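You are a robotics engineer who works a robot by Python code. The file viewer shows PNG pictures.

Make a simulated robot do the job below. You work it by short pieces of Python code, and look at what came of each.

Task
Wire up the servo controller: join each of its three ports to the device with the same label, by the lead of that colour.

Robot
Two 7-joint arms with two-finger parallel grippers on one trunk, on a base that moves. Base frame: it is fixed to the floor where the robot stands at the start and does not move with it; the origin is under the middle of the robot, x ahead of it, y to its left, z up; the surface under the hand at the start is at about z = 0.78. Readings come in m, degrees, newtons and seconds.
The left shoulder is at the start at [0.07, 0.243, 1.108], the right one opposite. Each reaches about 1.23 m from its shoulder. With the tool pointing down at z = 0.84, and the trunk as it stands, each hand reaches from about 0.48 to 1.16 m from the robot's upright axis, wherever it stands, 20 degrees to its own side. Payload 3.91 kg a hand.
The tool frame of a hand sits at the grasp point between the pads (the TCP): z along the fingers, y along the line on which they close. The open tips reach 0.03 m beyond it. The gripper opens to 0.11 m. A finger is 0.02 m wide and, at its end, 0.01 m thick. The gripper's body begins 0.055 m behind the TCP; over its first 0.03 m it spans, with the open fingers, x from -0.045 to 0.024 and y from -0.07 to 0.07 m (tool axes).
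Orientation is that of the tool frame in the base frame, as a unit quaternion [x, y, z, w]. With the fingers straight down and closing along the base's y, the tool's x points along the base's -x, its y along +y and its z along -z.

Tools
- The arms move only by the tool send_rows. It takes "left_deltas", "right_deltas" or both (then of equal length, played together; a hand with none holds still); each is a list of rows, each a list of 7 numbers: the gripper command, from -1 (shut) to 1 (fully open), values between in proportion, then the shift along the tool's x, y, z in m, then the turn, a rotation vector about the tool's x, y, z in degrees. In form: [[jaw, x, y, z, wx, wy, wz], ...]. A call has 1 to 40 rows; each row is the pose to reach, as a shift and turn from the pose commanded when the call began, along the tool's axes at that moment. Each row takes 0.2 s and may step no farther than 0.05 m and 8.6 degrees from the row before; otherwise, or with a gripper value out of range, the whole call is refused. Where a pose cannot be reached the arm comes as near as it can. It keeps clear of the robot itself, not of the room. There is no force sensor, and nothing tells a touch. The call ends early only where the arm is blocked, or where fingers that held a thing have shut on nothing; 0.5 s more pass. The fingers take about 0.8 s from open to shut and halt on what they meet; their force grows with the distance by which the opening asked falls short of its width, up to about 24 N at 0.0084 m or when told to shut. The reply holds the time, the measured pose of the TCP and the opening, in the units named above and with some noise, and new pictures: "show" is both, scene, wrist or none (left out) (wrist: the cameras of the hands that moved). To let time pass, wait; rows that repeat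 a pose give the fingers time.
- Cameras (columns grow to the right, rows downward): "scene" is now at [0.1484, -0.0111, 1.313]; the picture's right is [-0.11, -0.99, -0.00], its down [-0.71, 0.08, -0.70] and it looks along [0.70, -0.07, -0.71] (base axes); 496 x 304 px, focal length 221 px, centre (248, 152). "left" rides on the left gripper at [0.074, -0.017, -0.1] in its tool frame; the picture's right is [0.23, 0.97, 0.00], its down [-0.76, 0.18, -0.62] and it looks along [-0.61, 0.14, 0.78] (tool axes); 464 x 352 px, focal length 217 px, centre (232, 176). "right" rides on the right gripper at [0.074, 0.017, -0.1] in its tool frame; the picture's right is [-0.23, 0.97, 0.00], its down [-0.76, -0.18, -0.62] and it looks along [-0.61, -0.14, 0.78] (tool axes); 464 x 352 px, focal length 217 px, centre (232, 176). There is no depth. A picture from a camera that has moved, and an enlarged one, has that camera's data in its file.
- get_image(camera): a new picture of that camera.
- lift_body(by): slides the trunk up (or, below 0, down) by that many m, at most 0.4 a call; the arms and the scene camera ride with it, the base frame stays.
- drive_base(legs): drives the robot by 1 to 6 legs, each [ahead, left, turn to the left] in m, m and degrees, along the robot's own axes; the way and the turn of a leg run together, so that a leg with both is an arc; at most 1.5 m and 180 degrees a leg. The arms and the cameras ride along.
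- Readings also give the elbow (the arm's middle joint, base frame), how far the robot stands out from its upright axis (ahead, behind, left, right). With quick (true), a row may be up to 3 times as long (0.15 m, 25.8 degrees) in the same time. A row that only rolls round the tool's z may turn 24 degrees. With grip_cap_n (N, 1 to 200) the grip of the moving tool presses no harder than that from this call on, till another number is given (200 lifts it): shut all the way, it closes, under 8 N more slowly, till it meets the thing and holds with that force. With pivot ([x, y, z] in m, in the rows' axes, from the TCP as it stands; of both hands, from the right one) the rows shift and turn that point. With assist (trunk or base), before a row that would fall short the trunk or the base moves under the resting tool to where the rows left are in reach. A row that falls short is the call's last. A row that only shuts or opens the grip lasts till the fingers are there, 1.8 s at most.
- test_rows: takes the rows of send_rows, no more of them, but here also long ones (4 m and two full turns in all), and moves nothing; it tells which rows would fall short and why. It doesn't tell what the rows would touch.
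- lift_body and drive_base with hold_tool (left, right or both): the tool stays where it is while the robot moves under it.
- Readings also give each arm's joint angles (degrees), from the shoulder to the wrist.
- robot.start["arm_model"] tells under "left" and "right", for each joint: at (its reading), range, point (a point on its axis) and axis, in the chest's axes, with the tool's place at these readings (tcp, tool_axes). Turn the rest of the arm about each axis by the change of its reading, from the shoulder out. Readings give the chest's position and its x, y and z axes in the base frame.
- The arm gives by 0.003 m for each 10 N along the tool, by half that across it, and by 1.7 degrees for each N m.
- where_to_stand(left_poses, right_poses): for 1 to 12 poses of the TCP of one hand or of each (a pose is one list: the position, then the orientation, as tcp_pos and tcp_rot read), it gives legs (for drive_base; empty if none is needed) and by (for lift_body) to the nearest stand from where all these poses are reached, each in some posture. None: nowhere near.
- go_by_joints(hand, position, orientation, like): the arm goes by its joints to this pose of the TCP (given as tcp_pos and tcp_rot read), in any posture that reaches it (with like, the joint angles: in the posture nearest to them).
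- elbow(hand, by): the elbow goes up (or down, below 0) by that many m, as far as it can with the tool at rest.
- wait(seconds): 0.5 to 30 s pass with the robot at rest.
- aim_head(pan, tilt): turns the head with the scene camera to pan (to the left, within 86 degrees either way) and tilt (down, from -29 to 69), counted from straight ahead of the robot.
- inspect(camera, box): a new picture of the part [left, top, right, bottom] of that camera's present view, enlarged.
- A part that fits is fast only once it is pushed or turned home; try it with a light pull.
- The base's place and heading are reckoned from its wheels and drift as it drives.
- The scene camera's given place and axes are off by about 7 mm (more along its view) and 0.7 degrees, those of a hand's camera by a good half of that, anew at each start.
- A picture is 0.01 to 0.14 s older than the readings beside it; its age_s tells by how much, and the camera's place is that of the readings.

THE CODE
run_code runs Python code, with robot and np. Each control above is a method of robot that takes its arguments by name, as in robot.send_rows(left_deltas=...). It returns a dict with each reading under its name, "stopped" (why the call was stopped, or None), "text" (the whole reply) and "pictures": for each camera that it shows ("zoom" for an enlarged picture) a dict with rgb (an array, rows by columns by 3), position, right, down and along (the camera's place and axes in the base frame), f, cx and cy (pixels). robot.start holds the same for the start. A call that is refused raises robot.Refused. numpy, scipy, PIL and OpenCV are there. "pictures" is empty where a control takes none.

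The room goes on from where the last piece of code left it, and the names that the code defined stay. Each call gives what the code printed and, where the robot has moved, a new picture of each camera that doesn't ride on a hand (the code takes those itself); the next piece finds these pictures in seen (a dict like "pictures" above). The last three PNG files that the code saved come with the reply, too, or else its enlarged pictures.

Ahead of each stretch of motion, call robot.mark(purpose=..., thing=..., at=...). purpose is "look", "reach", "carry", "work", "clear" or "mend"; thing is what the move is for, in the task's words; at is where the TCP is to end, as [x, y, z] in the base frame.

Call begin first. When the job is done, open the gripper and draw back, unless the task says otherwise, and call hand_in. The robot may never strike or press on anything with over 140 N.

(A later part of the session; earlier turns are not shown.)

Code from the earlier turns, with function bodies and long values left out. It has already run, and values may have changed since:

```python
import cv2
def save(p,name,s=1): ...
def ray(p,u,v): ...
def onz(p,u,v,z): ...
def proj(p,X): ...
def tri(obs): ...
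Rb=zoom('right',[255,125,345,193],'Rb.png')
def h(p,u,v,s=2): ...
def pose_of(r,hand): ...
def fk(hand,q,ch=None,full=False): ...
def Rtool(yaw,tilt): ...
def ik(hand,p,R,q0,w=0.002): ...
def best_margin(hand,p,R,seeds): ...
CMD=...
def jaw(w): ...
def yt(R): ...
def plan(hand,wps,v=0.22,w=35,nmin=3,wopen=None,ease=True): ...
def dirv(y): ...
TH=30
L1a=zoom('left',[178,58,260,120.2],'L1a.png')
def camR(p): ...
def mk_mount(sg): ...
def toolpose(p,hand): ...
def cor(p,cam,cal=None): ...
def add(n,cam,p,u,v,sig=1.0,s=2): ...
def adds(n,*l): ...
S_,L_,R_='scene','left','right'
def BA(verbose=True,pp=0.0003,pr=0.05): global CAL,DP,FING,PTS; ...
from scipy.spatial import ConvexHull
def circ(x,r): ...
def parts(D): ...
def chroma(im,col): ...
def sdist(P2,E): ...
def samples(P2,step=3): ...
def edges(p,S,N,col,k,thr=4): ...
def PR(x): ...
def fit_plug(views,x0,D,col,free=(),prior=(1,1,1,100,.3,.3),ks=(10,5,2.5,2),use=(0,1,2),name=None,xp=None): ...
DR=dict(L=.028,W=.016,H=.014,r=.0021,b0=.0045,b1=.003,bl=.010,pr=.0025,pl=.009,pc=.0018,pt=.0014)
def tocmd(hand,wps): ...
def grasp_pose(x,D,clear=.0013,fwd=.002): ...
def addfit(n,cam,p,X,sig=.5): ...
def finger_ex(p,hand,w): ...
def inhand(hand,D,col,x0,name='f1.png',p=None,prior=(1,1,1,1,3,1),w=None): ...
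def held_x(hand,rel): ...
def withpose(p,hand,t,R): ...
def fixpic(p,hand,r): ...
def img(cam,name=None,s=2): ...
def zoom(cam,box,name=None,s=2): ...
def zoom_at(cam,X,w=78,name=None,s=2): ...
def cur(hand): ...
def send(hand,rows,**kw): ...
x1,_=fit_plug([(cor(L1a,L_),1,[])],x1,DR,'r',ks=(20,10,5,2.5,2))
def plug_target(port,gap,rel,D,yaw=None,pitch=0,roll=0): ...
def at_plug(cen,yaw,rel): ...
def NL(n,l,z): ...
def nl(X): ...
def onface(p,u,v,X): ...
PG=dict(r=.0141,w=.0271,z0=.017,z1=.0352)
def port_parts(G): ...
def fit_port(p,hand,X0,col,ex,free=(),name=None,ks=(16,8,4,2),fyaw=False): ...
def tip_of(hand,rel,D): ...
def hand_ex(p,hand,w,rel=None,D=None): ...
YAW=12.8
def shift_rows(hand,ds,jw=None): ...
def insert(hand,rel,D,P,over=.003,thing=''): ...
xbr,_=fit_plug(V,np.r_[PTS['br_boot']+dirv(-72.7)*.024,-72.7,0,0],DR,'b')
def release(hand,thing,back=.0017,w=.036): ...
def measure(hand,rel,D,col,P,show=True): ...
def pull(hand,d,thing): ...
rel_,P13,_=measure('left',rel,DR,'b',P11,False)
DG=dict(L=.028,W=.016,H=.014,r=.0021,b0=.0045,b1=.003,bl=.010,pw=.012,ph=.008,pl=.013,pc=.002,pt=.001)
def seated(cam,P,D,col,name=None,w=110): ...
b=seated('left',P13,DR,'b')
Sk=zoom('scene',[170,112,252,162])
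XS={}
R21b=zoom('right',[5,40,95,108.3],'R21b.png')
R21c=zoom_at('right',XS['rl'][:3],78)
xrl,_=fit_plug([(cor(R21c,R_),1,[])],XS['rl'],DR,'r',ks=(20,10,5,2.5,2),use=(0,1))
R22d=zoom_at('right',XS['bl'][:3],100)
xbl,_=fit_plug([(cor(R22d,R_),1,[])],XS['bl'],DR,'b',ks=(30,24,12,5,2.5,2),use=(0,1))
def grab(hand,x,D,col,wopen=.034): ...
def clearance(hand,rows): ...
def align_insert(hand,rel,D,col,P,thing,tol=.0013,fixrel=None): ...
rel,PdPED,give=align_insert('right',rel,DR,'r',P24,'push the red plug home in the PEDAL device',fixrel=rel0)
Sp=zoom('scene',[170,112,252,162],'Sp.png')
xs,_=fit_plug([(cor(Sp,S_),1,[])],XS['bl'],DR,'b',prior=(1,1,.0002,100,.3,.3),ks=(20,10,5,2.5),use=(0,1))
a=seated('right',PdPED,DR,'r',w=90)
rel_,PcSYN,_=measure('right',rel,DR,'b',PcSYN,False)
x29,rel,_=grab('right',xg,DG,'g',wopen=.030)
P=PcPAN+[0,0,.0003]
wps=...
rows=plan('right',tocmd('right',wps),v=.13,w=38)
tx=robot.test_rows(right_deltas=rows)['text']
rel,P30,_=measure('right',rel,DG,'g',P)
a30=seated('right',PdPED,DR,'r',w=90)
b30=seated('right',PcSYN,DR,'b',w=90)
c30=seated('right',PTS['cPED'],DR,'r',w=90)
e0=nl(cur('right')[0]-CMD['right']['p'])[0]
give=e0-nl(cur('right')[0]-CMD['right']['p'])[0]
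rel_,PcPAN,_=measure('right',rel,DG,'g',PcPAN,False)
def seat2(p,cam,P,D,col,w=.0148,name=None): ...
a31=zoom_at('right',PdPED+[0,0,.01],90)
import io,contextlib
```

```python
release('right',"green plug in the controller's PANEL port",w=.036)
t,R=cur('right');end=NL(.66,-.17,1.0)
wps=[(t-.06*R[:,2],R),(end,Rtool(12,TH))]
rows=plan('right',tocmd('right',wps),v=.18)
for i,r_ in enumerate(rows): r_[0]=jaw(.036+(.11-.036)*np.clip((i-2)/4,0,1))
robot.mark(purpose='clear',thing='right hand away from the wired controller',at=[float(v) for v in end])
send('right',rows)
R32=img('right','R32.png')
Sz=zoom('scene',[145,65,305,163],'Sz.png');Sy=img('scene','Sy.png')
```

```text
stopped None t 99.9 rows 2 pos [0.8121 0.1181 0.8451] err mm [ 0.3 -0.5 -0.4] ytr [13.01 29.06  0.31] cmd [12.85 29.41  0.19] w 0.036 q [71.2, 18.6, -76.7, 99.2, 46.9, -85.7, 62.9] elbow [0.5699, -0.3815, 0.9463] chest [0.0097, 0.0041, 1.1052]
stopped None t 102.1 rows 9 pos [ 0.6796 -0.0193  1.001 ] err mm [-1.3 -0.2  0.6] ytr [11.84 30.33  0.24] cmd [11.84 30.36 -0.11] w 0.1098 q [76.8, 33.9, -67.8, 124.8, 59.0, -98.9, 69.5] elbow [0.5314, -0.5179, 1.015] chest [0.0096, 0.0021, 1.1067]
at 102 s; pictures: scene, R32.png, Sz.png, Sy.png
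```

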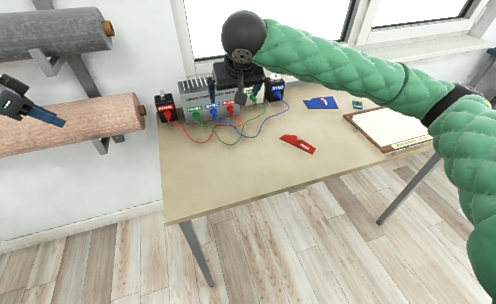

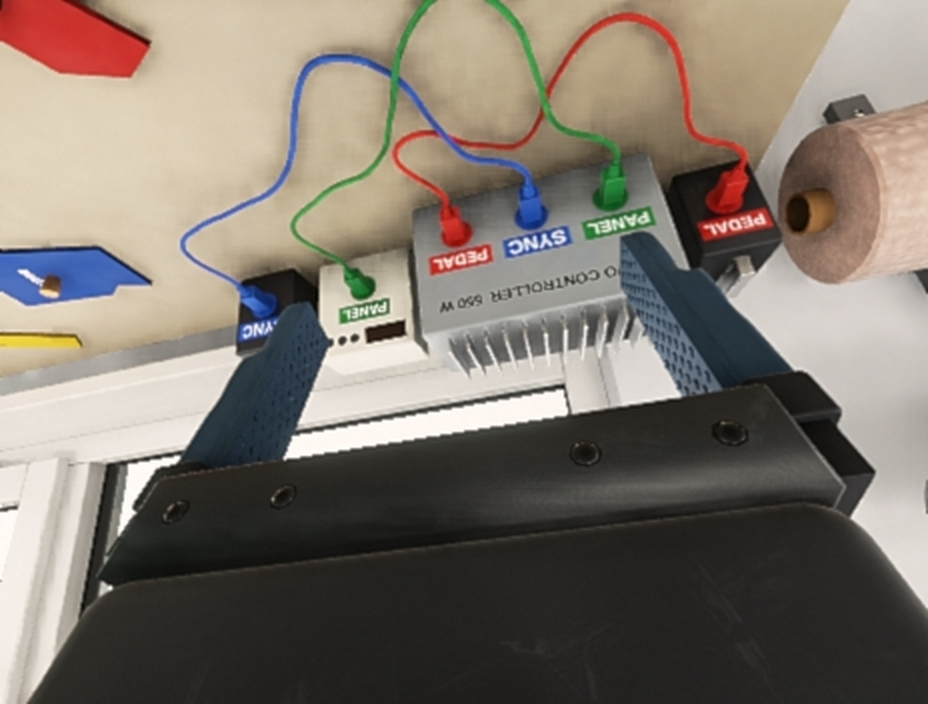

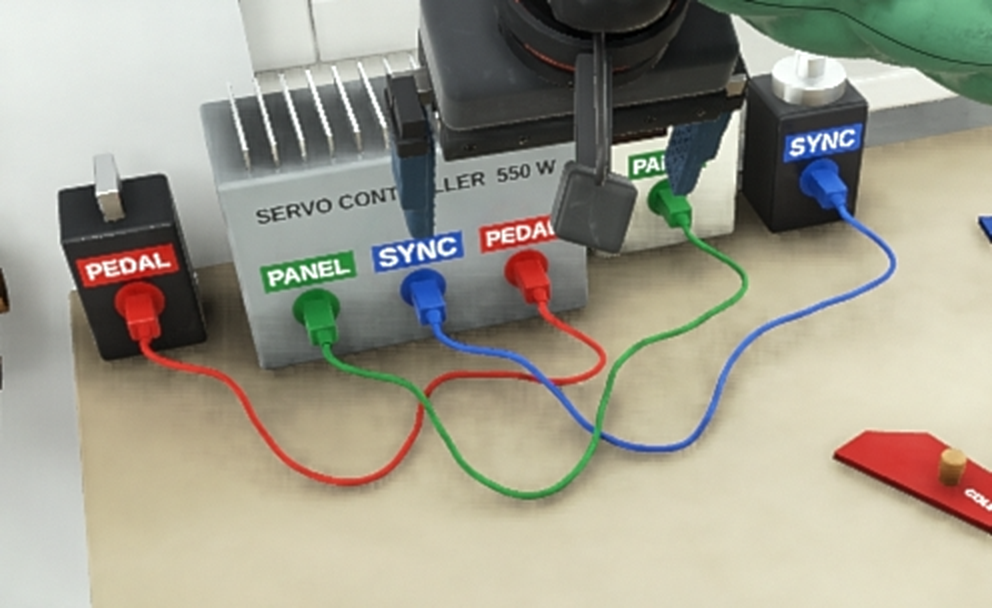

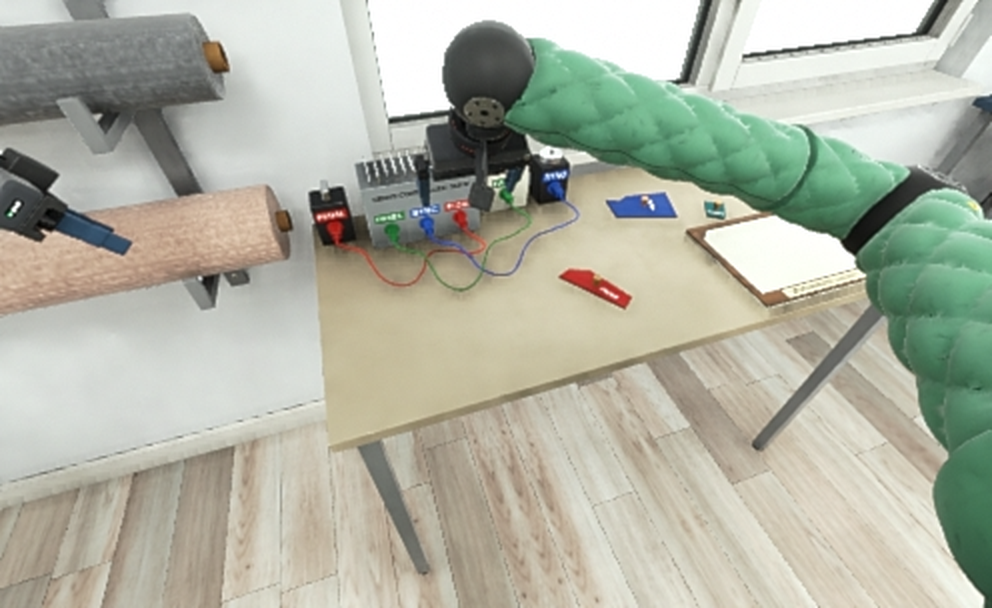

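```python
ims=[]
for n,P_,D,col in [('dPED',PdPED,DR,'r'),('cPAN',PcPAN,DG,'g'),('cSYN',PcSYN,DR,'b'),('cPED',PTS['cPED'],DR,'r'),('dPAN',PTS['dPAN'],DG,'g'),('dSYN',P13,DR,'b')]:
    p=zoom_at('right',P_+[0,0,.005],78);ims.append(p['rgb'][::-1,::-1])
    o=io.StringIO()
    with contextlib.redirect_stdout(o): seat2(p,R_,P_,D,col,w=.11)
    print(n,o.getvalue().splitlines()[-1],o.getvalue().splitlines()[-2][:70])
save(np.concatenate([np.concatenate(ims[:3],1),np.concatenate(ims[3:],1)],0),'all.png')
```

```text
dPED ==> raw [-4.48 -1.9   2.5 ] on-axis [-0.81  0.04  0.03] plug [ 0.8362  0.2239  0.8224 13.6632 -0.0936  0.1664] med res 0.13 12
cPAN ==> raw [-0.92 -0.1   0.83] on-axis [0.1  0.18 0.06] plug [ 0.8248  0.1216  0.8187 13.4268 -0.5879  0.0342] med res 0.19 12
cSYN ==> raw [-2.49 -0.01  1.33] on-axis [-0.75  0.1   0.01] plug [ 0.8368  0.0575  0.82   12.8302  0.0551 -0.2943] med res 0.13 11
cPED ==> raw [-1.7   0.38  1.43] on-axis [ 0.22  0.09 -0.02] plug [ 0.8522 -0.0055  0.8199 13.2319  0.0167  0.4594] med res 0.1 114
dPAN ==> raw [-1.31  0.67  1.  ] on-axis [ 0.24  0.   -0.  ] plug [ 0.9283 -0.1017  0.8178 13.4379 -0.7003 -0.1197] med res 0.14 95
dSYN ==> raw [-1.47  1.24  1.13] on-axis [ 0.2  -0.01  0.01] plug [ 0.9382 -0.2047  0.8199 12.4721 -0.1431 -1.1426] med res 0.21 10
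at 102 s; pictures: all.png
```

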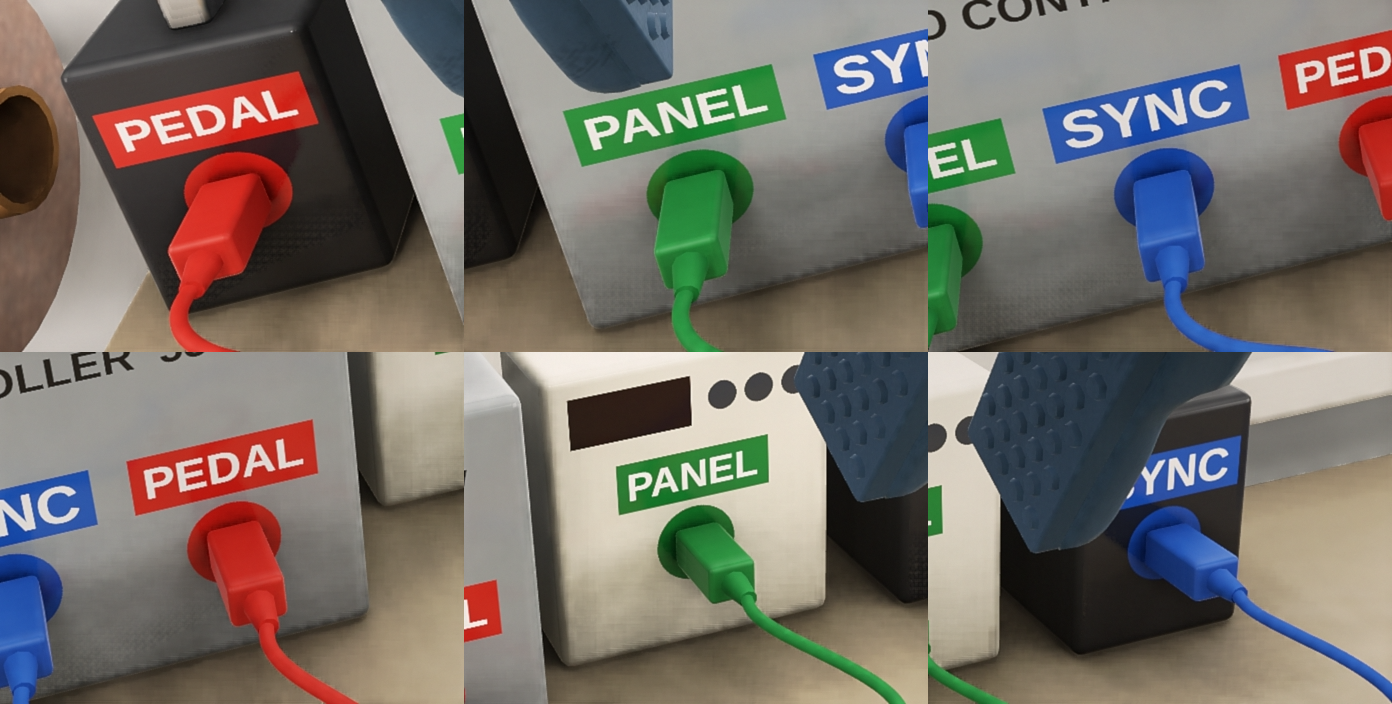

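```python
def crop_model(p,cam,x,D,hs_m=.012,size=340):
    pc=cor(p,cam);P2=[proj(pc,P@PR(x).T+x[:3]) for P in parts(D)];X=x[:3]+PR(x)[:,0]*.018
    c0=proj(pc,X);hs=hs_m*p['f']/((X-pc['position'])@pc['along']);sc=size/(2*hs)
    im=cv2.warpAffine(p['rgb'],np.array([[sc,0,(.5-c0[0]+hs)*sc-.5],[0,sc,(.5-c0[1]+hs)*sc-.5]]),(size,size),flags=cv2.INTER_CUBIC)
    for Q in P2: cv2.polylines(im,[(((Q[ConvexHull(Q).vertices]-(c0-hs))*sc-.5)*16).astype(np.int32)],True,(255,255,0),1,cv2.LINE_AA,4)
    return im
ims=[]
for p,cam,x,col in [(L1a,L_,x1,'r'),(L1a,L_,xbr,'b'),(Rb,R_,x1,'r'),(Rb,R_,xbr,'b'),(R21c,R_,xrl,'r'),(R22d,R_,xbl,'b'),(Sk,S_,XS['rl'],'r'),(Sp,S_,xs,'b')]:
    with contextlib.redirect_stdout(io.StringIO()): xx,_=fit_plug([(cor(p,cam),1,[])],x,DR,col,ks=(20,10,5,2.5,2),use=(0,1),prior=(1,1,.002,100,.3,.3))
    ims.append(crop_model(p,cam,xx,DR))
save(np.concatenate([np.concatenate(ims[:4],1),np.concatenate(ims[4:],1)],0),'pins.png')
Ls=zoom_at('left',PcSYN-dirv(YAW)*.01,60);save(Ls['rgb'][::-1,::-1].copy(),'Ls.png',2.5)
```

```text
at 102 s; pictures: pins.png, Ls.png
```

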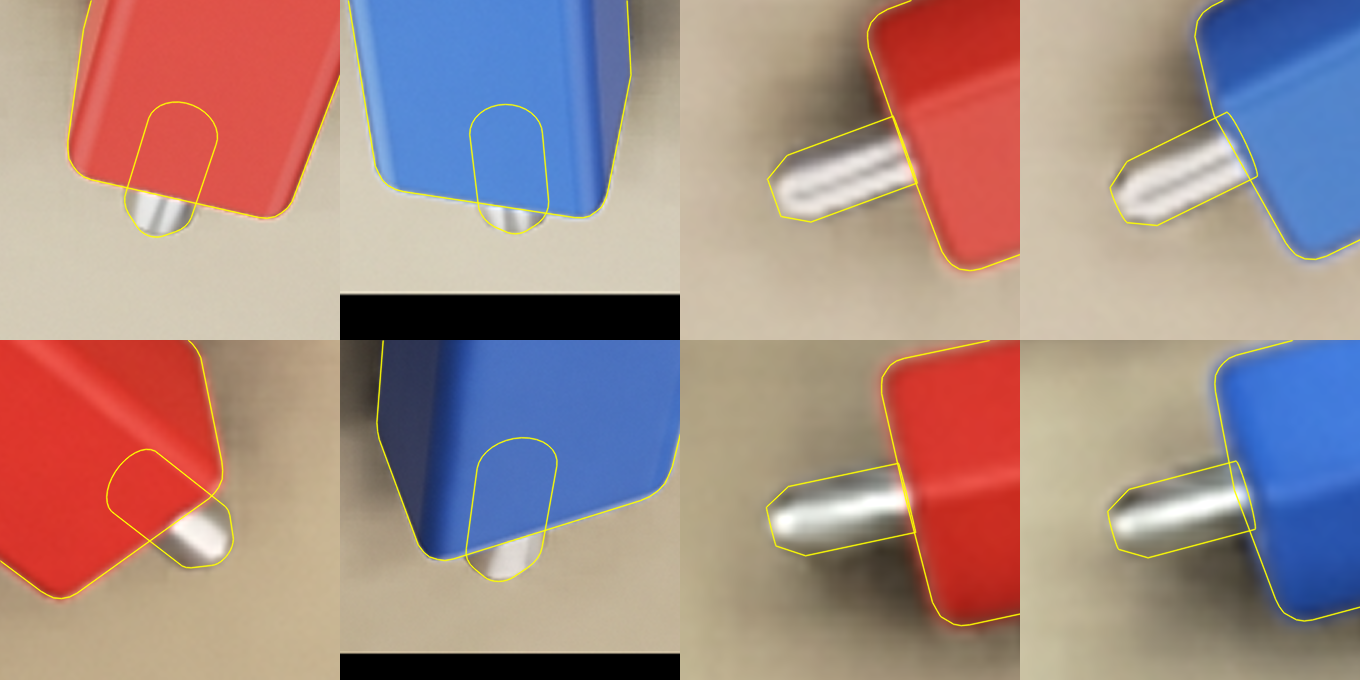

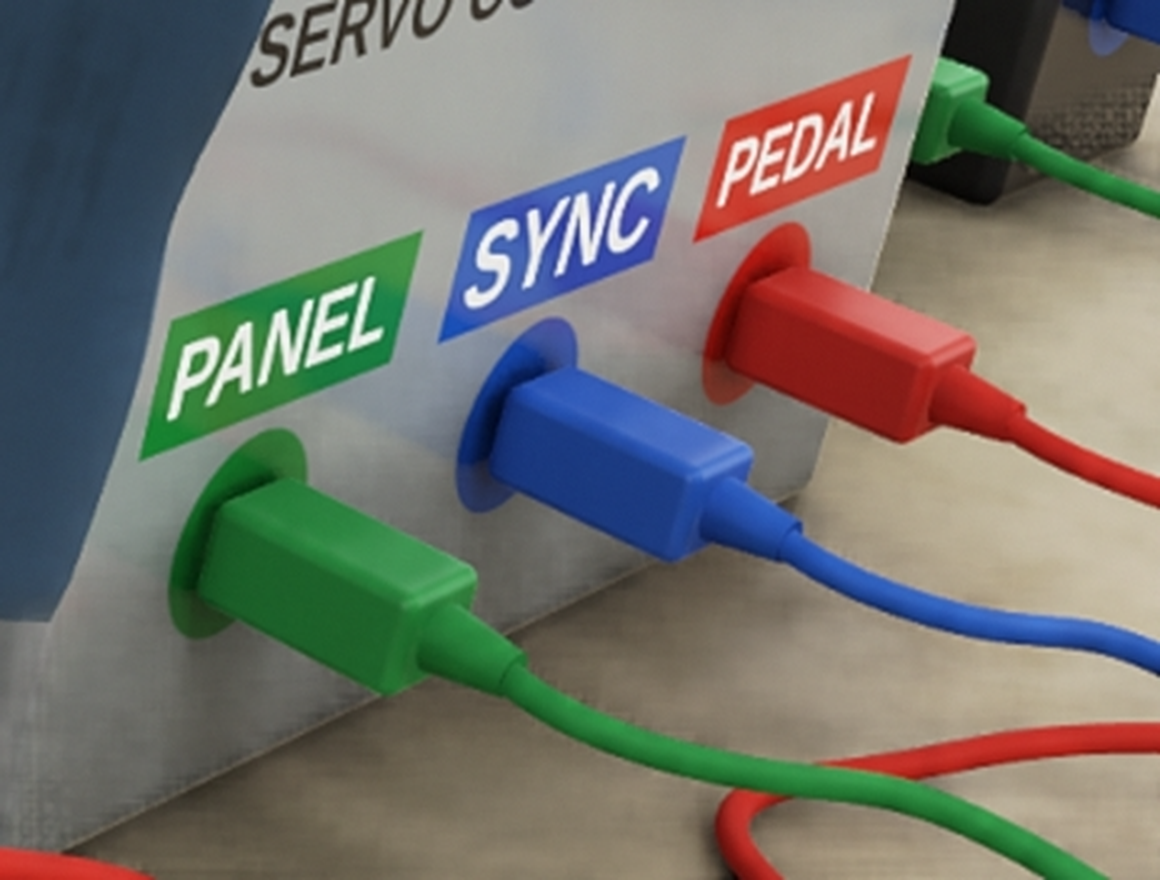

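```python
xb=np.r_[PcSYN-dirv(YAW)*.0148,YAW,0,0]
gp,gR=grasp_pose(xb,DR,clear=-.001,fwd=0)
rows=plan('right',tocmd('right',[(gp-.07*gR[:,2],gR),(gp-.012*gR[:,2],gR)]),v=.16,wopen=.036)
robot.mark(purpose='reach',thing="blue plug in the controller's SYNC port, to press it home",at=[float(v) for v in gp])
send('right',rows)
R33=img('right','R33.png');p=zoom_at('right',xb[:3],85)
disc=proj(cor(p,R_),port_parts(PG)[0]@PR(xb).T+PcSYN)
x33,_=fit_plug([(cor(p,R_),1,[disc])],xb,DR,'b',ks=(24,12,5,2.5,2),name='f1.png',use=(0,1),prior=(1,1,1,1,1,1))
p33=zoom_at('right',PcSYN+[0,0,.005],110);seat2(p33,R_,PcSYN,DR,'b',w=.036)
```

```text
stopped None t 104.2 rows 8 pos [0.8195 0.054  0.8519] err mm [0.5 0.2 0.1] ytr [12.5  29.93 -0.37] cmd [12.8  30.02 -0.35] w 0.0353 q [71.1, 24.7, -75.7, 102.6, 47.7, -84.8, 60.8] elbow [0.5512, -0.4357, 0.9522] chest [0.009, 0.0033, 1.1069]
plug [ 0.8377  0.0579  0.8188 12.6487 -0.0035 -0.0031] med res 0.05 114 {}
port nl [ 844.77 -129.3   818.68] [12.81  0.01 -0.12] [] res 0.18 [156, 219]
plug [ 0.8379  0.0579  0.8187 12.7584 -0.0617  0.1167] med res 0.07 85 {}
plug [ 0.8374  0.0579  0.8191 12.7691 -0.1971  0.0037] med res 0.08 165 {}
==> raw [-1.39  0.21  0.51] on-axis [-0.42  0.08 -0.02]
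at 104 s; pictures: scene, R33.png, f1.png
```

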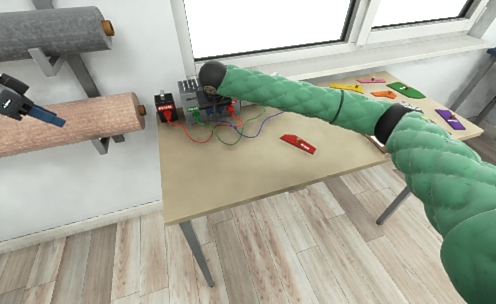

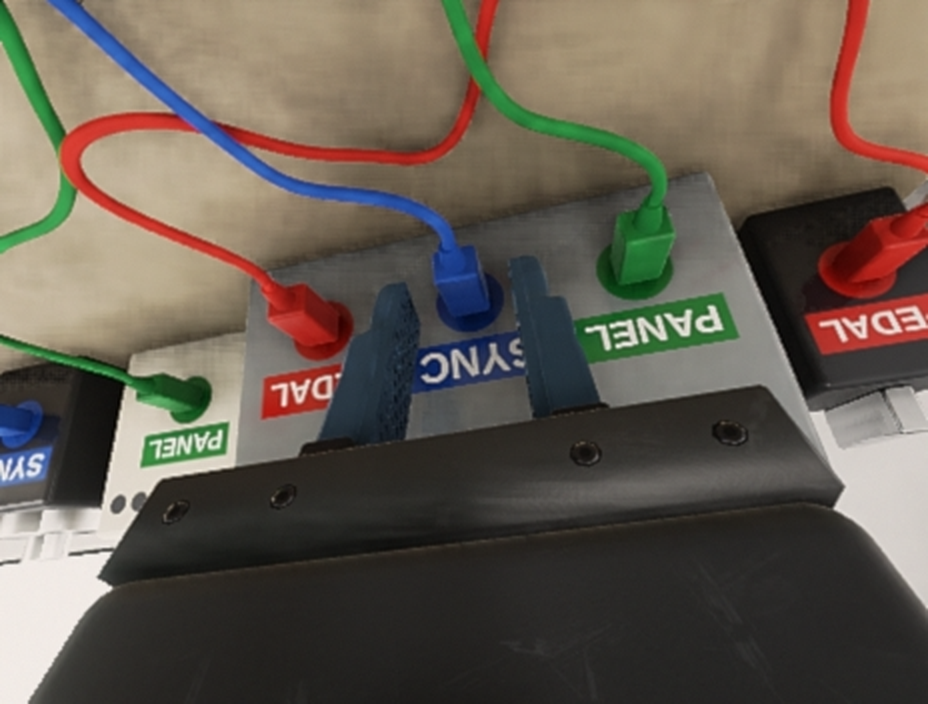

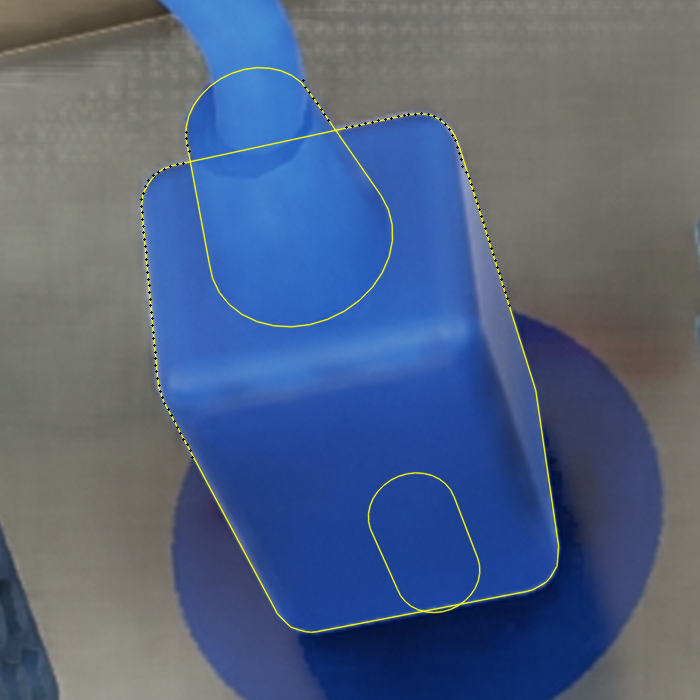

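```python
x33[3:]=[YAW,0,0]
gp,gR=grasp_pose(x33,DR,clear=-.001,fwd=0)
rows=plan('right',tocmd('right',[(gp,gR)]),v=.04,wopen=.028);rows+=[[-1]+rows[-1][1:]]
send('right',rows);t,R=cur('right');q=R.T@(x33[:3]-t);q[1]=0
rel,PcSYN,_=measure('right',(q,R.T@PR(x33)),DR,'b',PcSYN,False)
robot.mark(purpose='work',thing="press the blue plug home in the controller's SYNC port",at=[float(v) for v in t+dirv(YAW)*.001])
send('right',shift_rows('right',[(.002,0,0),(.004,0,0),(.0055,0,0),(.0055,0,0)]))
rel,PcSYN,_=measure('right',rel,DR,'b',PcSYN,False)
```

```text
stopped None t 105.6 rows 4 pos [0.8232 0.0551 0.8435] err mm [0.6 0.7 1.8] ytr [13.1  29.76  0.09] cmd [13.1  30.08  0.02] w 0.0151 q [70.4, 24.7, -75.7, 101.9, 47.6, -83.5, 59.9] elbow [0.549, -0.4363, 0.9426] chest [0.009, 0.0034, 1.1069]
plug [ 0.8378  0.0587  0.8202 13.6798 -0.1159  0.1523] med res 0.19 138 {}
 in tool [-1.4479  0.1664 27.6963] rel ypr [ 0.58 -0.35  0.06] tip [-21.8706   0.4058  39.3198]
port nl [ 844.31 -128.15  820.18] [12.8   0.   -0.01] [] res 0.04 [28, 126]
TIP-PORT mm (n,l,z) [9.14 0.14 0.04]
stopped None t 106.5 rows 4 pos [0.8252 0.0547 0.8436] err mm [-2.7 -0.9  1.9] ytr [13.06 29.39  0.02] cmd [13.1  30.08  0.02] w 0.015 q [70.5, 24.4, -75.7, 101.3, 48.0, -83.7, 59.7] elbow [0.5539, -0.4363, 0.946] chest [0.0075, 0.0038, 1.1074]
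plug [ 0.8396  0.0582  0.8202 13.3098  0.1697  0.1269] med res 0.17 136 {}
 in tool [-1.4464  0.1259 27.7047] rel ypr [ 0.25 -0.44  0.11] tip [-21.8876   0.2266  39.2976]
port nl [ 845.09 -129.19  820.08] [12.81  0.   -0.05] [] res 0.05 [28, 124]
TIP-PORT mm (n,l,z) [10.07  0.12  0.02]
at 107 s; pictures: scene, f1.png
```

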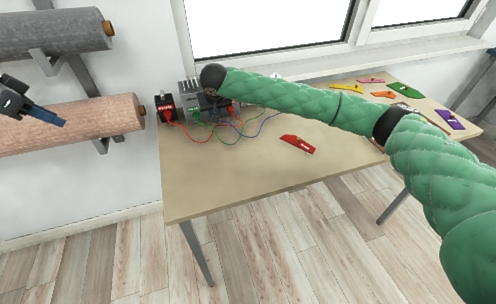

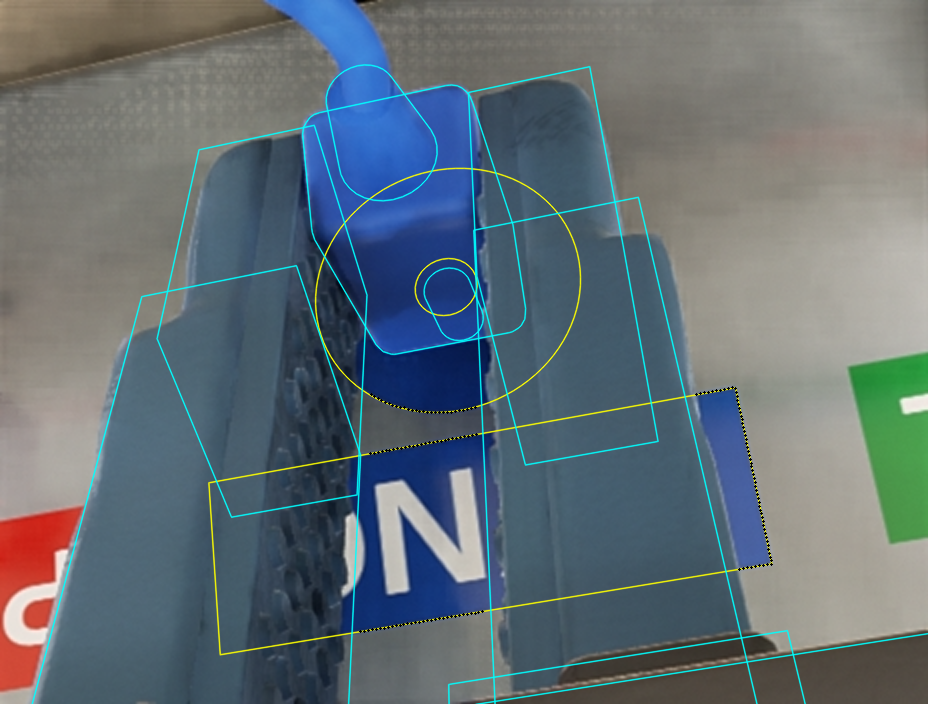

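```python
send('right',shift_rows('right',[(.002,0,0),(.002,0,0)]))
rel,PcSYN,_=measure('right',rel,DR,'b',PcSYN,False)
d=nl(tip_of('right',rel,DR)-PcSYN)[0]
if d<.0104:
    pull('right',.0068,'light pull on the blue plug')
    rel,PcSYN,_=measure('right',rel,DR,'b',PcSYN,False)
```

```text
stopped None t 107.0 rows 2 pos [0.8253 0.055  0.8437] err mm [-4.6 -1.1  2. ] ytr [13.1  29.18  0.15] cmd [13.1  30.08  0.02] w 0.015 q [70.5, 24.3, -75.7, 101.1, 48.1, -83.8, 59.6] elbow [0.5518, -0.4326, 0.9444] chest [0.0065, 0.003, 1.107]
plug [ 0.8399  0.0585  0.8201 13.13    0.1558  0.2941] med res 0.2 139 {}
 in tool [-1.5895  0.0432 27.9752] rel ypr [ 0.03 -0.66  0.14] tip [-22.0756   0.0556  39.4891]
port nl [ 845.11 -129.04  820.08] [12.8   0.    0.02] [] res 0.04 [28, 123]
TIP-PORT mm (n,l,z) [10.39  0.15 -0.09]
stopped None t 107.7 rows 3 pos [0.825  0.055  0.8432] err mm [1.7 0.4 1.5] ytr [13.09 29.87  0.07] cmd [13.1  30.08  0.02] w 0.015 q [70.3, 24.6, -75.7, 101.8, 47.2, -83.7, 60.1] elbow [0.5515, -0.4309, 0.9472] chest [0.0099, 0.0027, 1.1054]
moved mm [-0.29  0.07 -0.5 ]
plug [ 0.8398  0.0585  0.8198 13.1045 -0.4492  0.1745] med res 0.19 136 {}
 in tool [-1.5221  0.0581 27.8656] rel ypr [ 0.01 -0.58  0.1 ] tip [-21.9912   0.0631  39.4098]
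port nl [ 845.07 -129.03  819.98] [12.8  0.   0. ] [] res 0.04 [28, 123]
TIP-PORT mm (n,l,z) [10.31  0.18 -0.  ]
at 108 s; pictures: scene, f1.png
```

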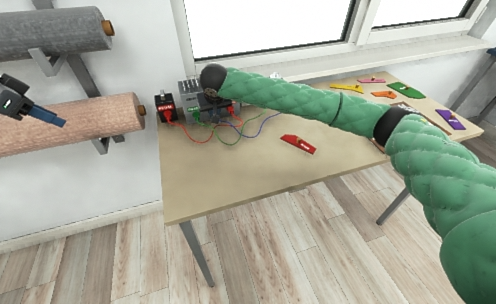

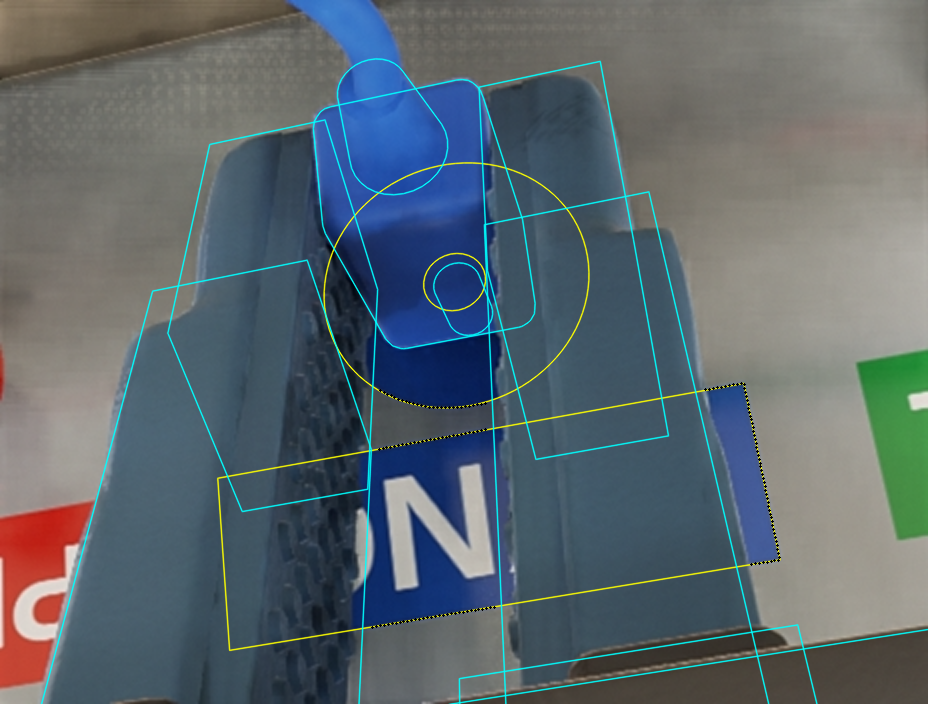

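```python
release('right',"blue plug in the controller's SYNC port",back=.001,w=.034)
t,R=cur('right');xr=np.r_[PdPED-dirv(YAW)*.0148,YAW,0,0]
gp,gR=grasp_pose(xr,DR,clear=-.001,fwd=0)
wps=[(t-.045*R[:,2],R),(NL(.785,-.06,.895),gR),(gp-.05*gR[:,2]-dirv(YAW)*.012,gR),(gp-.012*gR[:,2],gR)]
rows=plan('right',tocmd('right',wps),v=.14);print(clearance('right',rows))
robot.mark(purpose='reach',thing="red plug in the PEDAL device, to press it home",at=[float(v) for v in gp])
send('right',rows)
R34=img('right','R34.png');p=zoom_at('right',xr[:3],85)
disc=proj(cor(p,R_),port_parts(PG)[0]@PR(xr).T+PdPED)
x34,_=fit_plug([(cor(p,R_),1,[disc])],xr,DR,'r',ks=(24,12,5,2.5,2),name='f1.png',use=(0,1),prior=(1,1,1,1,1,1))
p34=zoom_at('right',PdPED+[0,0,.005],110);seat2(p34,R_,PdPED,DR,'r',w=.034)
```

```text
stopped None t 108.4 rows 2 pos [0.8254 0.0544 0.8416] err mm [ 1.2 -0.4 -0.1] ytr [13.09 29.87  0.07] cmd [13.1  30.08  0.02] w 0.0341 q [70.3, 24.6, -75.7, 101.8, 47.2, -83.7, 60.1] elbow [0.548, -0.4356, 0.9446] chest [0.0095, 0.0027, 1.1054]
[ 0.  7. 18. 24. 22. 14. 30. 42. 30. 13.  7.]
stopped None t 111.1 rows 11 pos [0.8183 0.2235 0.8536] err mm [-0.8 -0.2  0.2] ytr [12.9  30.09 -0.26] cmd [12.81 30.21 -0.05] w 0.0341 q [73.1, 7.9, -78.2, 90.1, 45.2, -86.2, 64.9] elbow [0.5907, -0.276, 0.9609] chest [0.0094, 0.0049, 1.1066]
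plug [ 0.838   0.2267  0.8205 13.4034 -0.0425  0.067 ] med res 0.11 114 {}
port nl [883.61  35.32 819.66] [12.81  0.   -0.04] [] res 0.05 [155, 204]
plug [ 0.8378  0.2267  0.8206 13.4221 -0.0811  0.0152] med res 0.08 84 {}
plug [ 0.838   0.2266  0.8204 13.5098 -0.4076  0.0954] med res 0.1 164 {}
==> raw [-2.2   0.2   0.79] on-axis [-0.74  0.01 -0.  ]
at 111 s; pictures: scene, R34.png, f1.png
```

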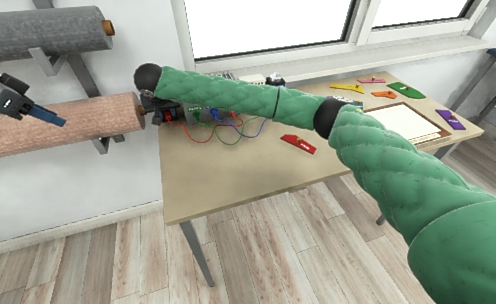

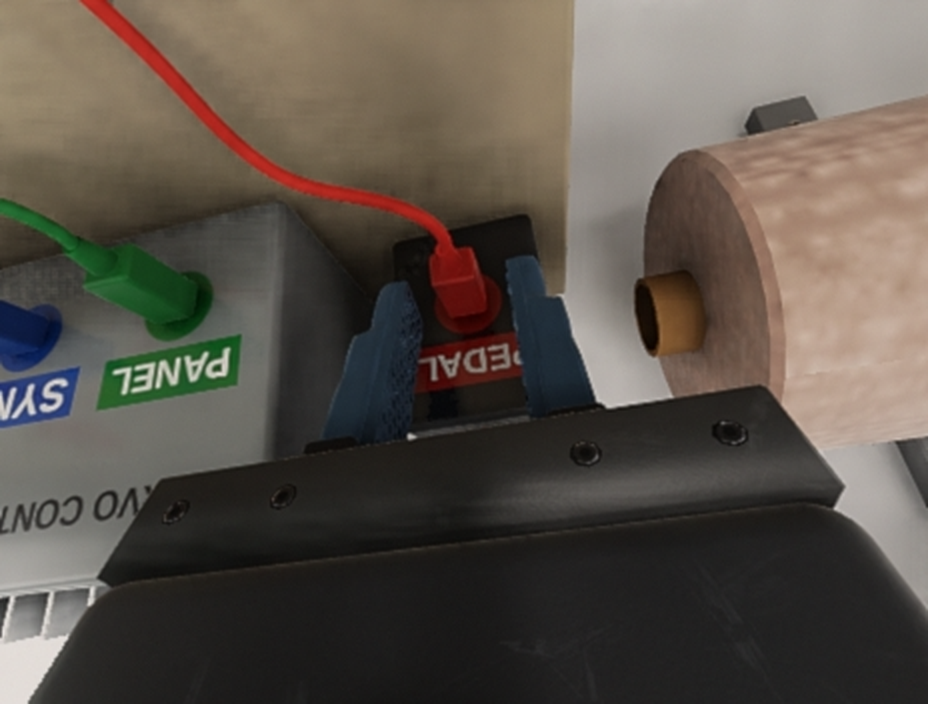

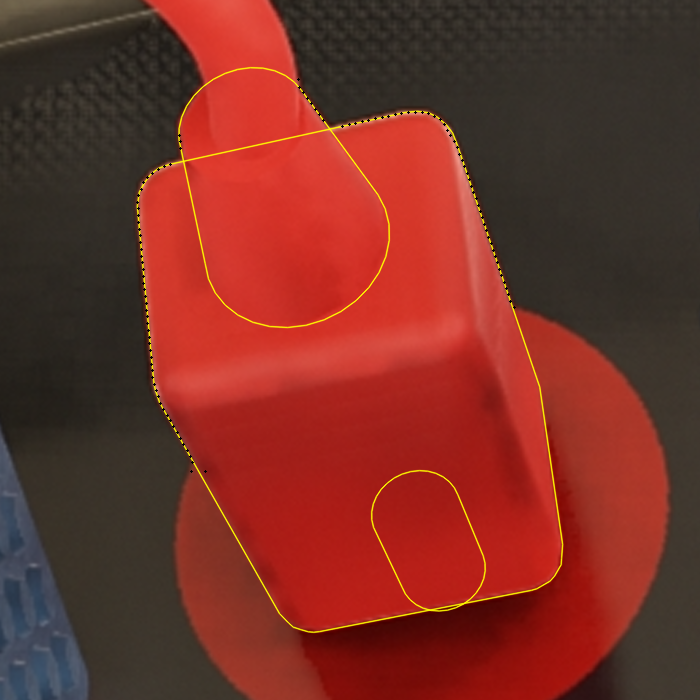

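```python
x34[3:]=[YAW+.2,0,0];x34[:3]+=NL(.001,0,-.0005)
gp,gR=grasp_pose(x34,DR,clear=-.001,fwd=0)
rows=plan('right',tocmd('right',[(gp,gR)]),v=.04,wopen=.028);rows+=[[-1]+rows[-1][1:]]
send('right',rows);t,R=cur('right');q=R.T@(x34[:3]-t);q[1]=0
rel,PdPED,_=measure('right',(q,R.T@PR(x34)),DR,'r',PdPED,False)
e0=nl(cur('right')[0]-CMD['right']['p'])[0]
robot.mark(purpose='work',thing="press the red plug home in the PEDAL device",at=[float(v) for v in t+dirv(YAW)*.001])
send('right',shift_rows('right',[(.002,0,0),(.0045,0,0),(.007,0,0),(.007,0,0)]))
rel,PdPED,_=measure('right',rel,DR,'r',PdPED,False);print('give',e0-nl(cur('right')[0]-CMD['right']['p'])[0])
```

```text
stopped None t 112.5 rows 4 pos [0.824  0.2231 0.8448] err mm [-1.1 -0.6  2.1] ytr [13.1  30.12  0.04] cmd [12.91 30.13  0.21] w 0.015 q [72.5, 7.9, -78.3, 89.3, 44.8, -85.1, 64.4] elbow [0.5912, -0.2796, 0.9524] chest [0.0092, 0.0049, 1.1066]
plug [ 0.8391  0.2269  0.8211 13.8961 -0.1451  0.4321] med res 0.2 144 {}
 in tool [-1.5457  0.2953 28.3509] rel ypr [ 0.8  -0.02  0.39] tip [-21.9002   0.6224  40.0913]
port nl [883.91  35.65 820.7 ] [12.8   0.   -0.02] [] res 0.06 [29, 123]
TIP-PORT mm (n,l,z) [8.1  0.2  0.41]
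stopped None t 113.5 rows 4 pos [0.826  0.2243 0.844 ] err mm [-6.  -0.9  1.3] ytr [12.96 29.28  0.06] cmd [12.91 30.13  0.21] w 0.0149 q [72.5, 7.5, -78.1, 88.3, 45.6, -85.3, 63.8] elbow [0.591, -0.2766, 0.95] chest [0.0063, 0.0047, 1.107]
plug [ 0.8411  0.2279  0.8198 12.9962  0.3064  0.4277] med res 0.23 145 {}
 in tool [-1.7267  0.0944 28.7221] rel ypr [ 0.04 -0.41  0.37] tip [-22.1621   0.1102  40.3257]
port nl [884.8   35.87 819.46] [12.8   0.   -0.01] [] res 0.05 [28, 122]
TIP-PORT mm (n,l,z) [9.42 0.1  0.21]
give 0.004783843094245556
at 113 s; pictures: scene, f1.png
```

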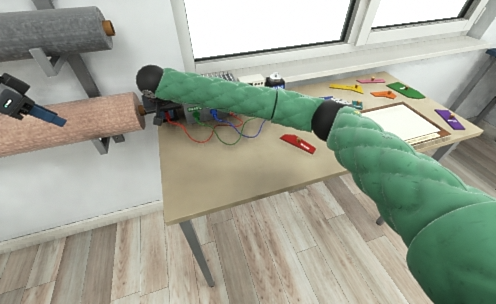

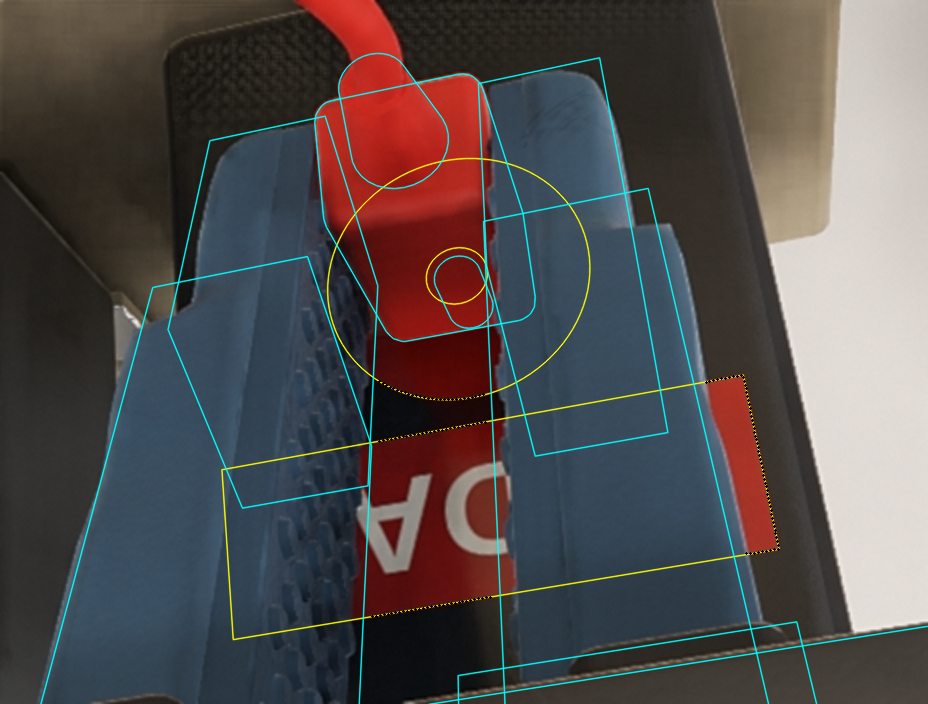

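```python
pull('right',.0066,'light pull on the red plug')
rel,PdPED,_=measure('right',rel,DR,'r',PdPED,False)
assert nl(tip_of('right',rel,DR)-PdPED)[0]>.009
release('right',"red plug in the PEDAL device",back=.0014,w=.034)
t,R=cur('right');end=NL(.66,-.15,1.0)
rows=plan('right',tocmd('right',[(t-.06*R[:,2],R),(end,Rtool(12,TH))]),v=.18)
for i,r_ in enumerate(rows): r_[0]=jaw(.034+(.11-.034)*np.clip((i-3)/4,0,1))
cl=clearance('right',rows);print(cl);assert cl.min()>3
robot.mark(purpose='clear',thing='right hand away from the wired controller',at=[float(v) for v in end])
send('right',rows)
R35=img('right','R35.png');ims=[]
for n,P_,D,col in [('dPED',PdPED,DR,'r'),('cPAN',PcPAN,DG,'g'),('cSYN',PcSYN,DR,'b'),('cPED',PTS['cPED'],DR,'r'),('dPAN',PTS['dPAN'],DG,'g'),('dSYN',P13,DR,'b')]:
    p=zoom_at('right',P_+[0,0,.005],78);ims.append(p['rgb'][::-1,::-1])
    o=io.StringIO()
    with contextlib.redirect_stdout(o): seat2(p,R_,P_,D,col,w=.11)
    print(n,o.getvalue().splitlines()[-1],o.getvalue().splitlines()[-2][:70])
save(np.concatenate([np.concatenate(ims[:3],1),np.concatenate(ims[3:],1)],0),'all.png')
Ls=zoom_at('left',PcSYN-dirv(YAW)*.01,60);save(Ls['rgb'][::-1,::-1].copy(),'Ls.png',2)
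```

```text
stopped None t 114.1 rows 3 pos [0.8257 0.2243 0.8436] err mm [0.2 0.5 0.9] ytr [13.01 29.89  0.21] cmd [12.91 30.13  0.21] w 0.0149 q [72.4, 7.7, -78.1, 89.0, 44.8, -85.3, 64.3] elbow [0.5866, -0.2798, 0.9512] chest [0.0093, 0.006, 1.1071]
moved mm [-0.29  0.07 -0.4 ]
plug [ 0.841   0.228   0.8196 13.0219 -0.2461  0.5742] med res 0.22 145 {}
 in tool [-1.7062  0.1077 28.6792] rel ypr [ 0.01 -0.36  0.36] tip [-22.131    0.1121  40.3015]
port nl [884.76  35.98 819.41] [12.8   0.    0.09] [] res 0.05 [28, 123]
TIP-PORT mm (n,l,z) [9.39 0.16 0.28]
stopped None t 114.8 rows 2 pos [0.8263 0.2227 0.8442] err mm [-0.6 -1.4  1.5] ytr [12.98 29.87  0.1 ] cmd [12.91 30.13  0.21] w 0.0341 q [72.5, 7.7, -78.1, 88.9, 44.9, -85.2, 64.1] elbow [0.591, -0.2788, 0.9514] chest [0.0092, 0.0058, 1.1071]
[  5.  19.  48.  49.  45.  52.  76. 102. 128. 147. 154.]
stopped None t 117.5 rows 11 pos [ 0.6777 -0.0001  1.0003] err mm [ 0.3 -1.4  1.8] ytr [12.   30.19 -0.03] cmd [11.93 30.25  0.11] w 0.1102 q [75.9, 31.1, -66.9, 124.0, 58.0, -100.9, 69.9] elbow [0.5395, -0.4907, 1.0019] chest [0.0072, 0.0038, 1.1055]
dPED ==> raw [-3.49 -1.64  2.49] on-axis [0.14 0.08 0.05] plug [ 0.8375  0.2236  0.8225 13.0979  0.2279  0.5582] med res 0.13 12
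cPAN ==> raw [-1.14 -0.12  1.02] on-axis [0.15 0.15 0.04] plug [ 0.8251  0.1206  0.819  13.2743 -0.5906 -0.0428] med res 0.18 12
cSYN ==> raw [-2.71  0.07  2.12] on-axis [ 0.07  0.05 -0.  ] plug [ 0.8371  0.0565  0.8212 13.0045  0.5215  0.1398] med res 0.14 11
cPED ==> raw [-1.26  0.35  1.06] on-axis [ 0.15  0.04 -0.01] plug [ 0.8528 -0.0064  0.8201 13.0315  0.0456  0.2064] med res 0.1 113
dPAN ==> raw [-2.09  1.18  1.48] on-axis [ 0.23  0.04 -0.03] plug [ 0.9286 -0.1028  0.8185 13.6963 -0.7561  0.0417] med res 0.14 95
dSYN ==> raw [-0.73  0.72  0.68] on-axis [ 0.21 -0.04  0.05] plug [ 0.9392 -0.206   0.8203 12.4463 -0.3324 -1.8843] med res 0.21 10
at 117 s; pictures: scene, R35.png, all.png, Ls.png
```

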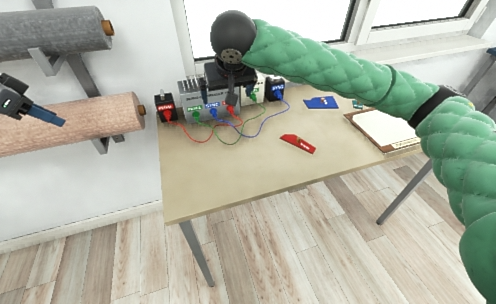

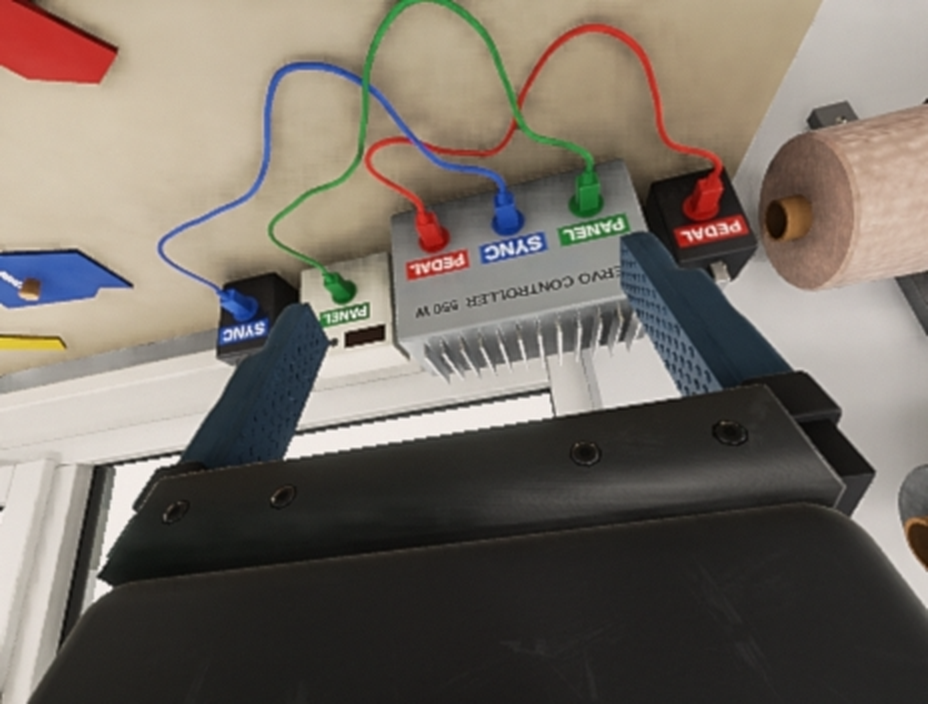

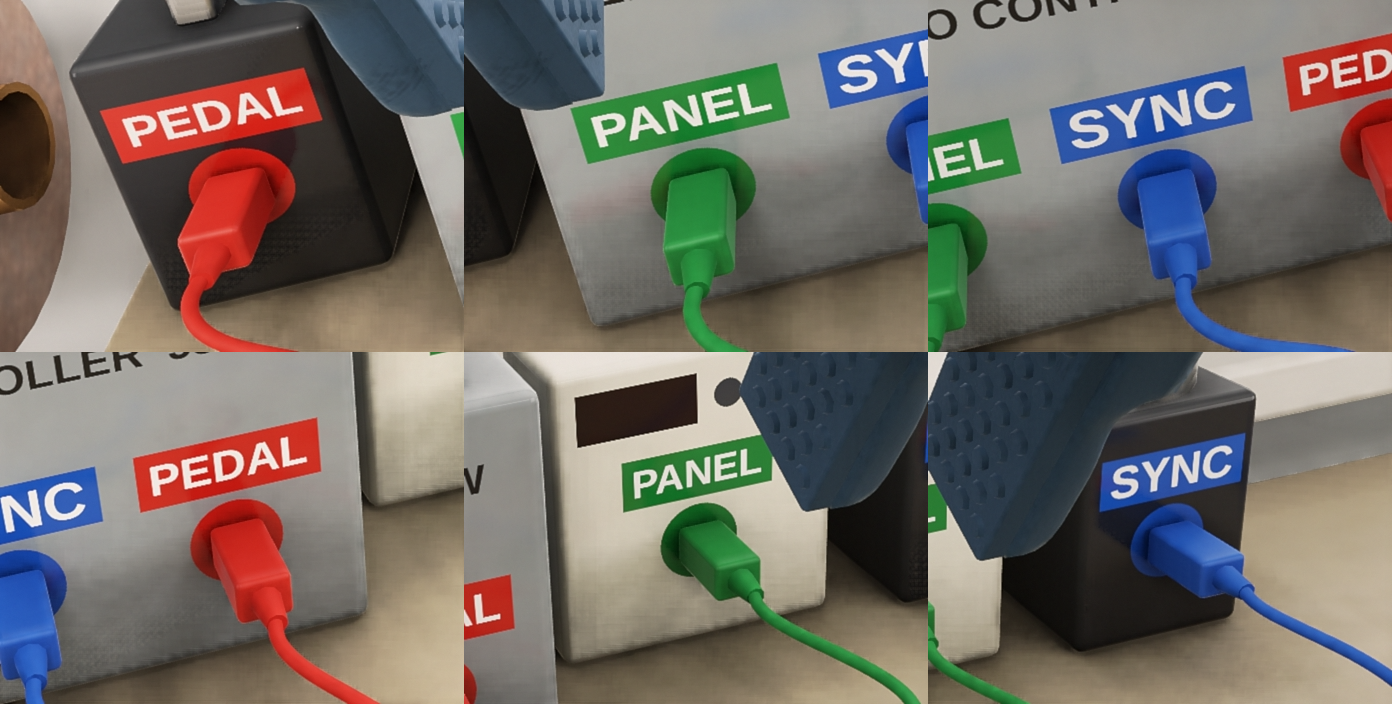

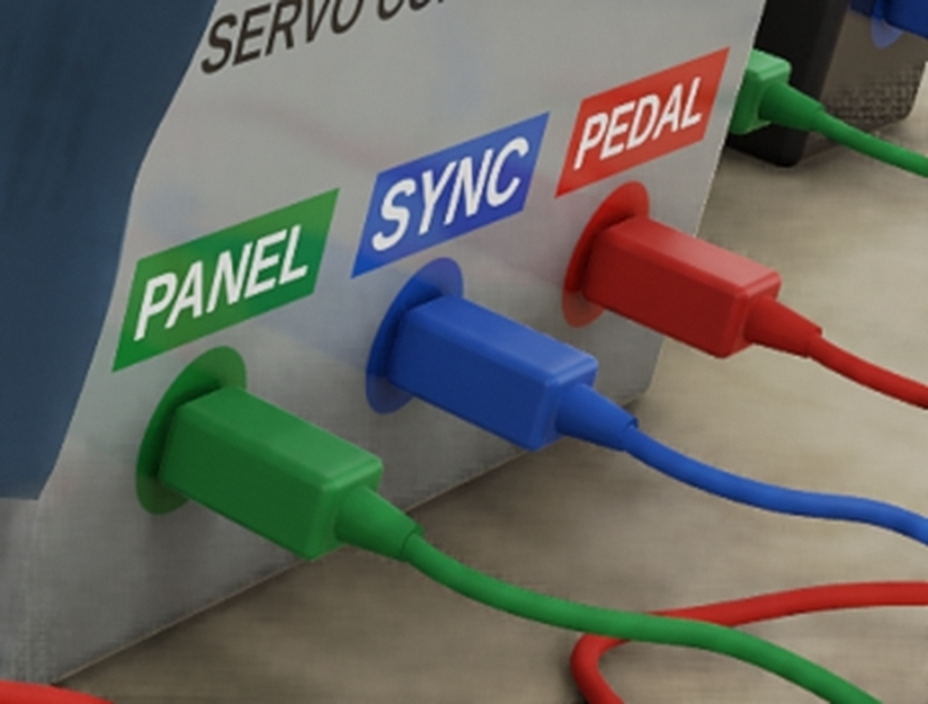

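Request:
hand_in()

```text
Handed in.
```

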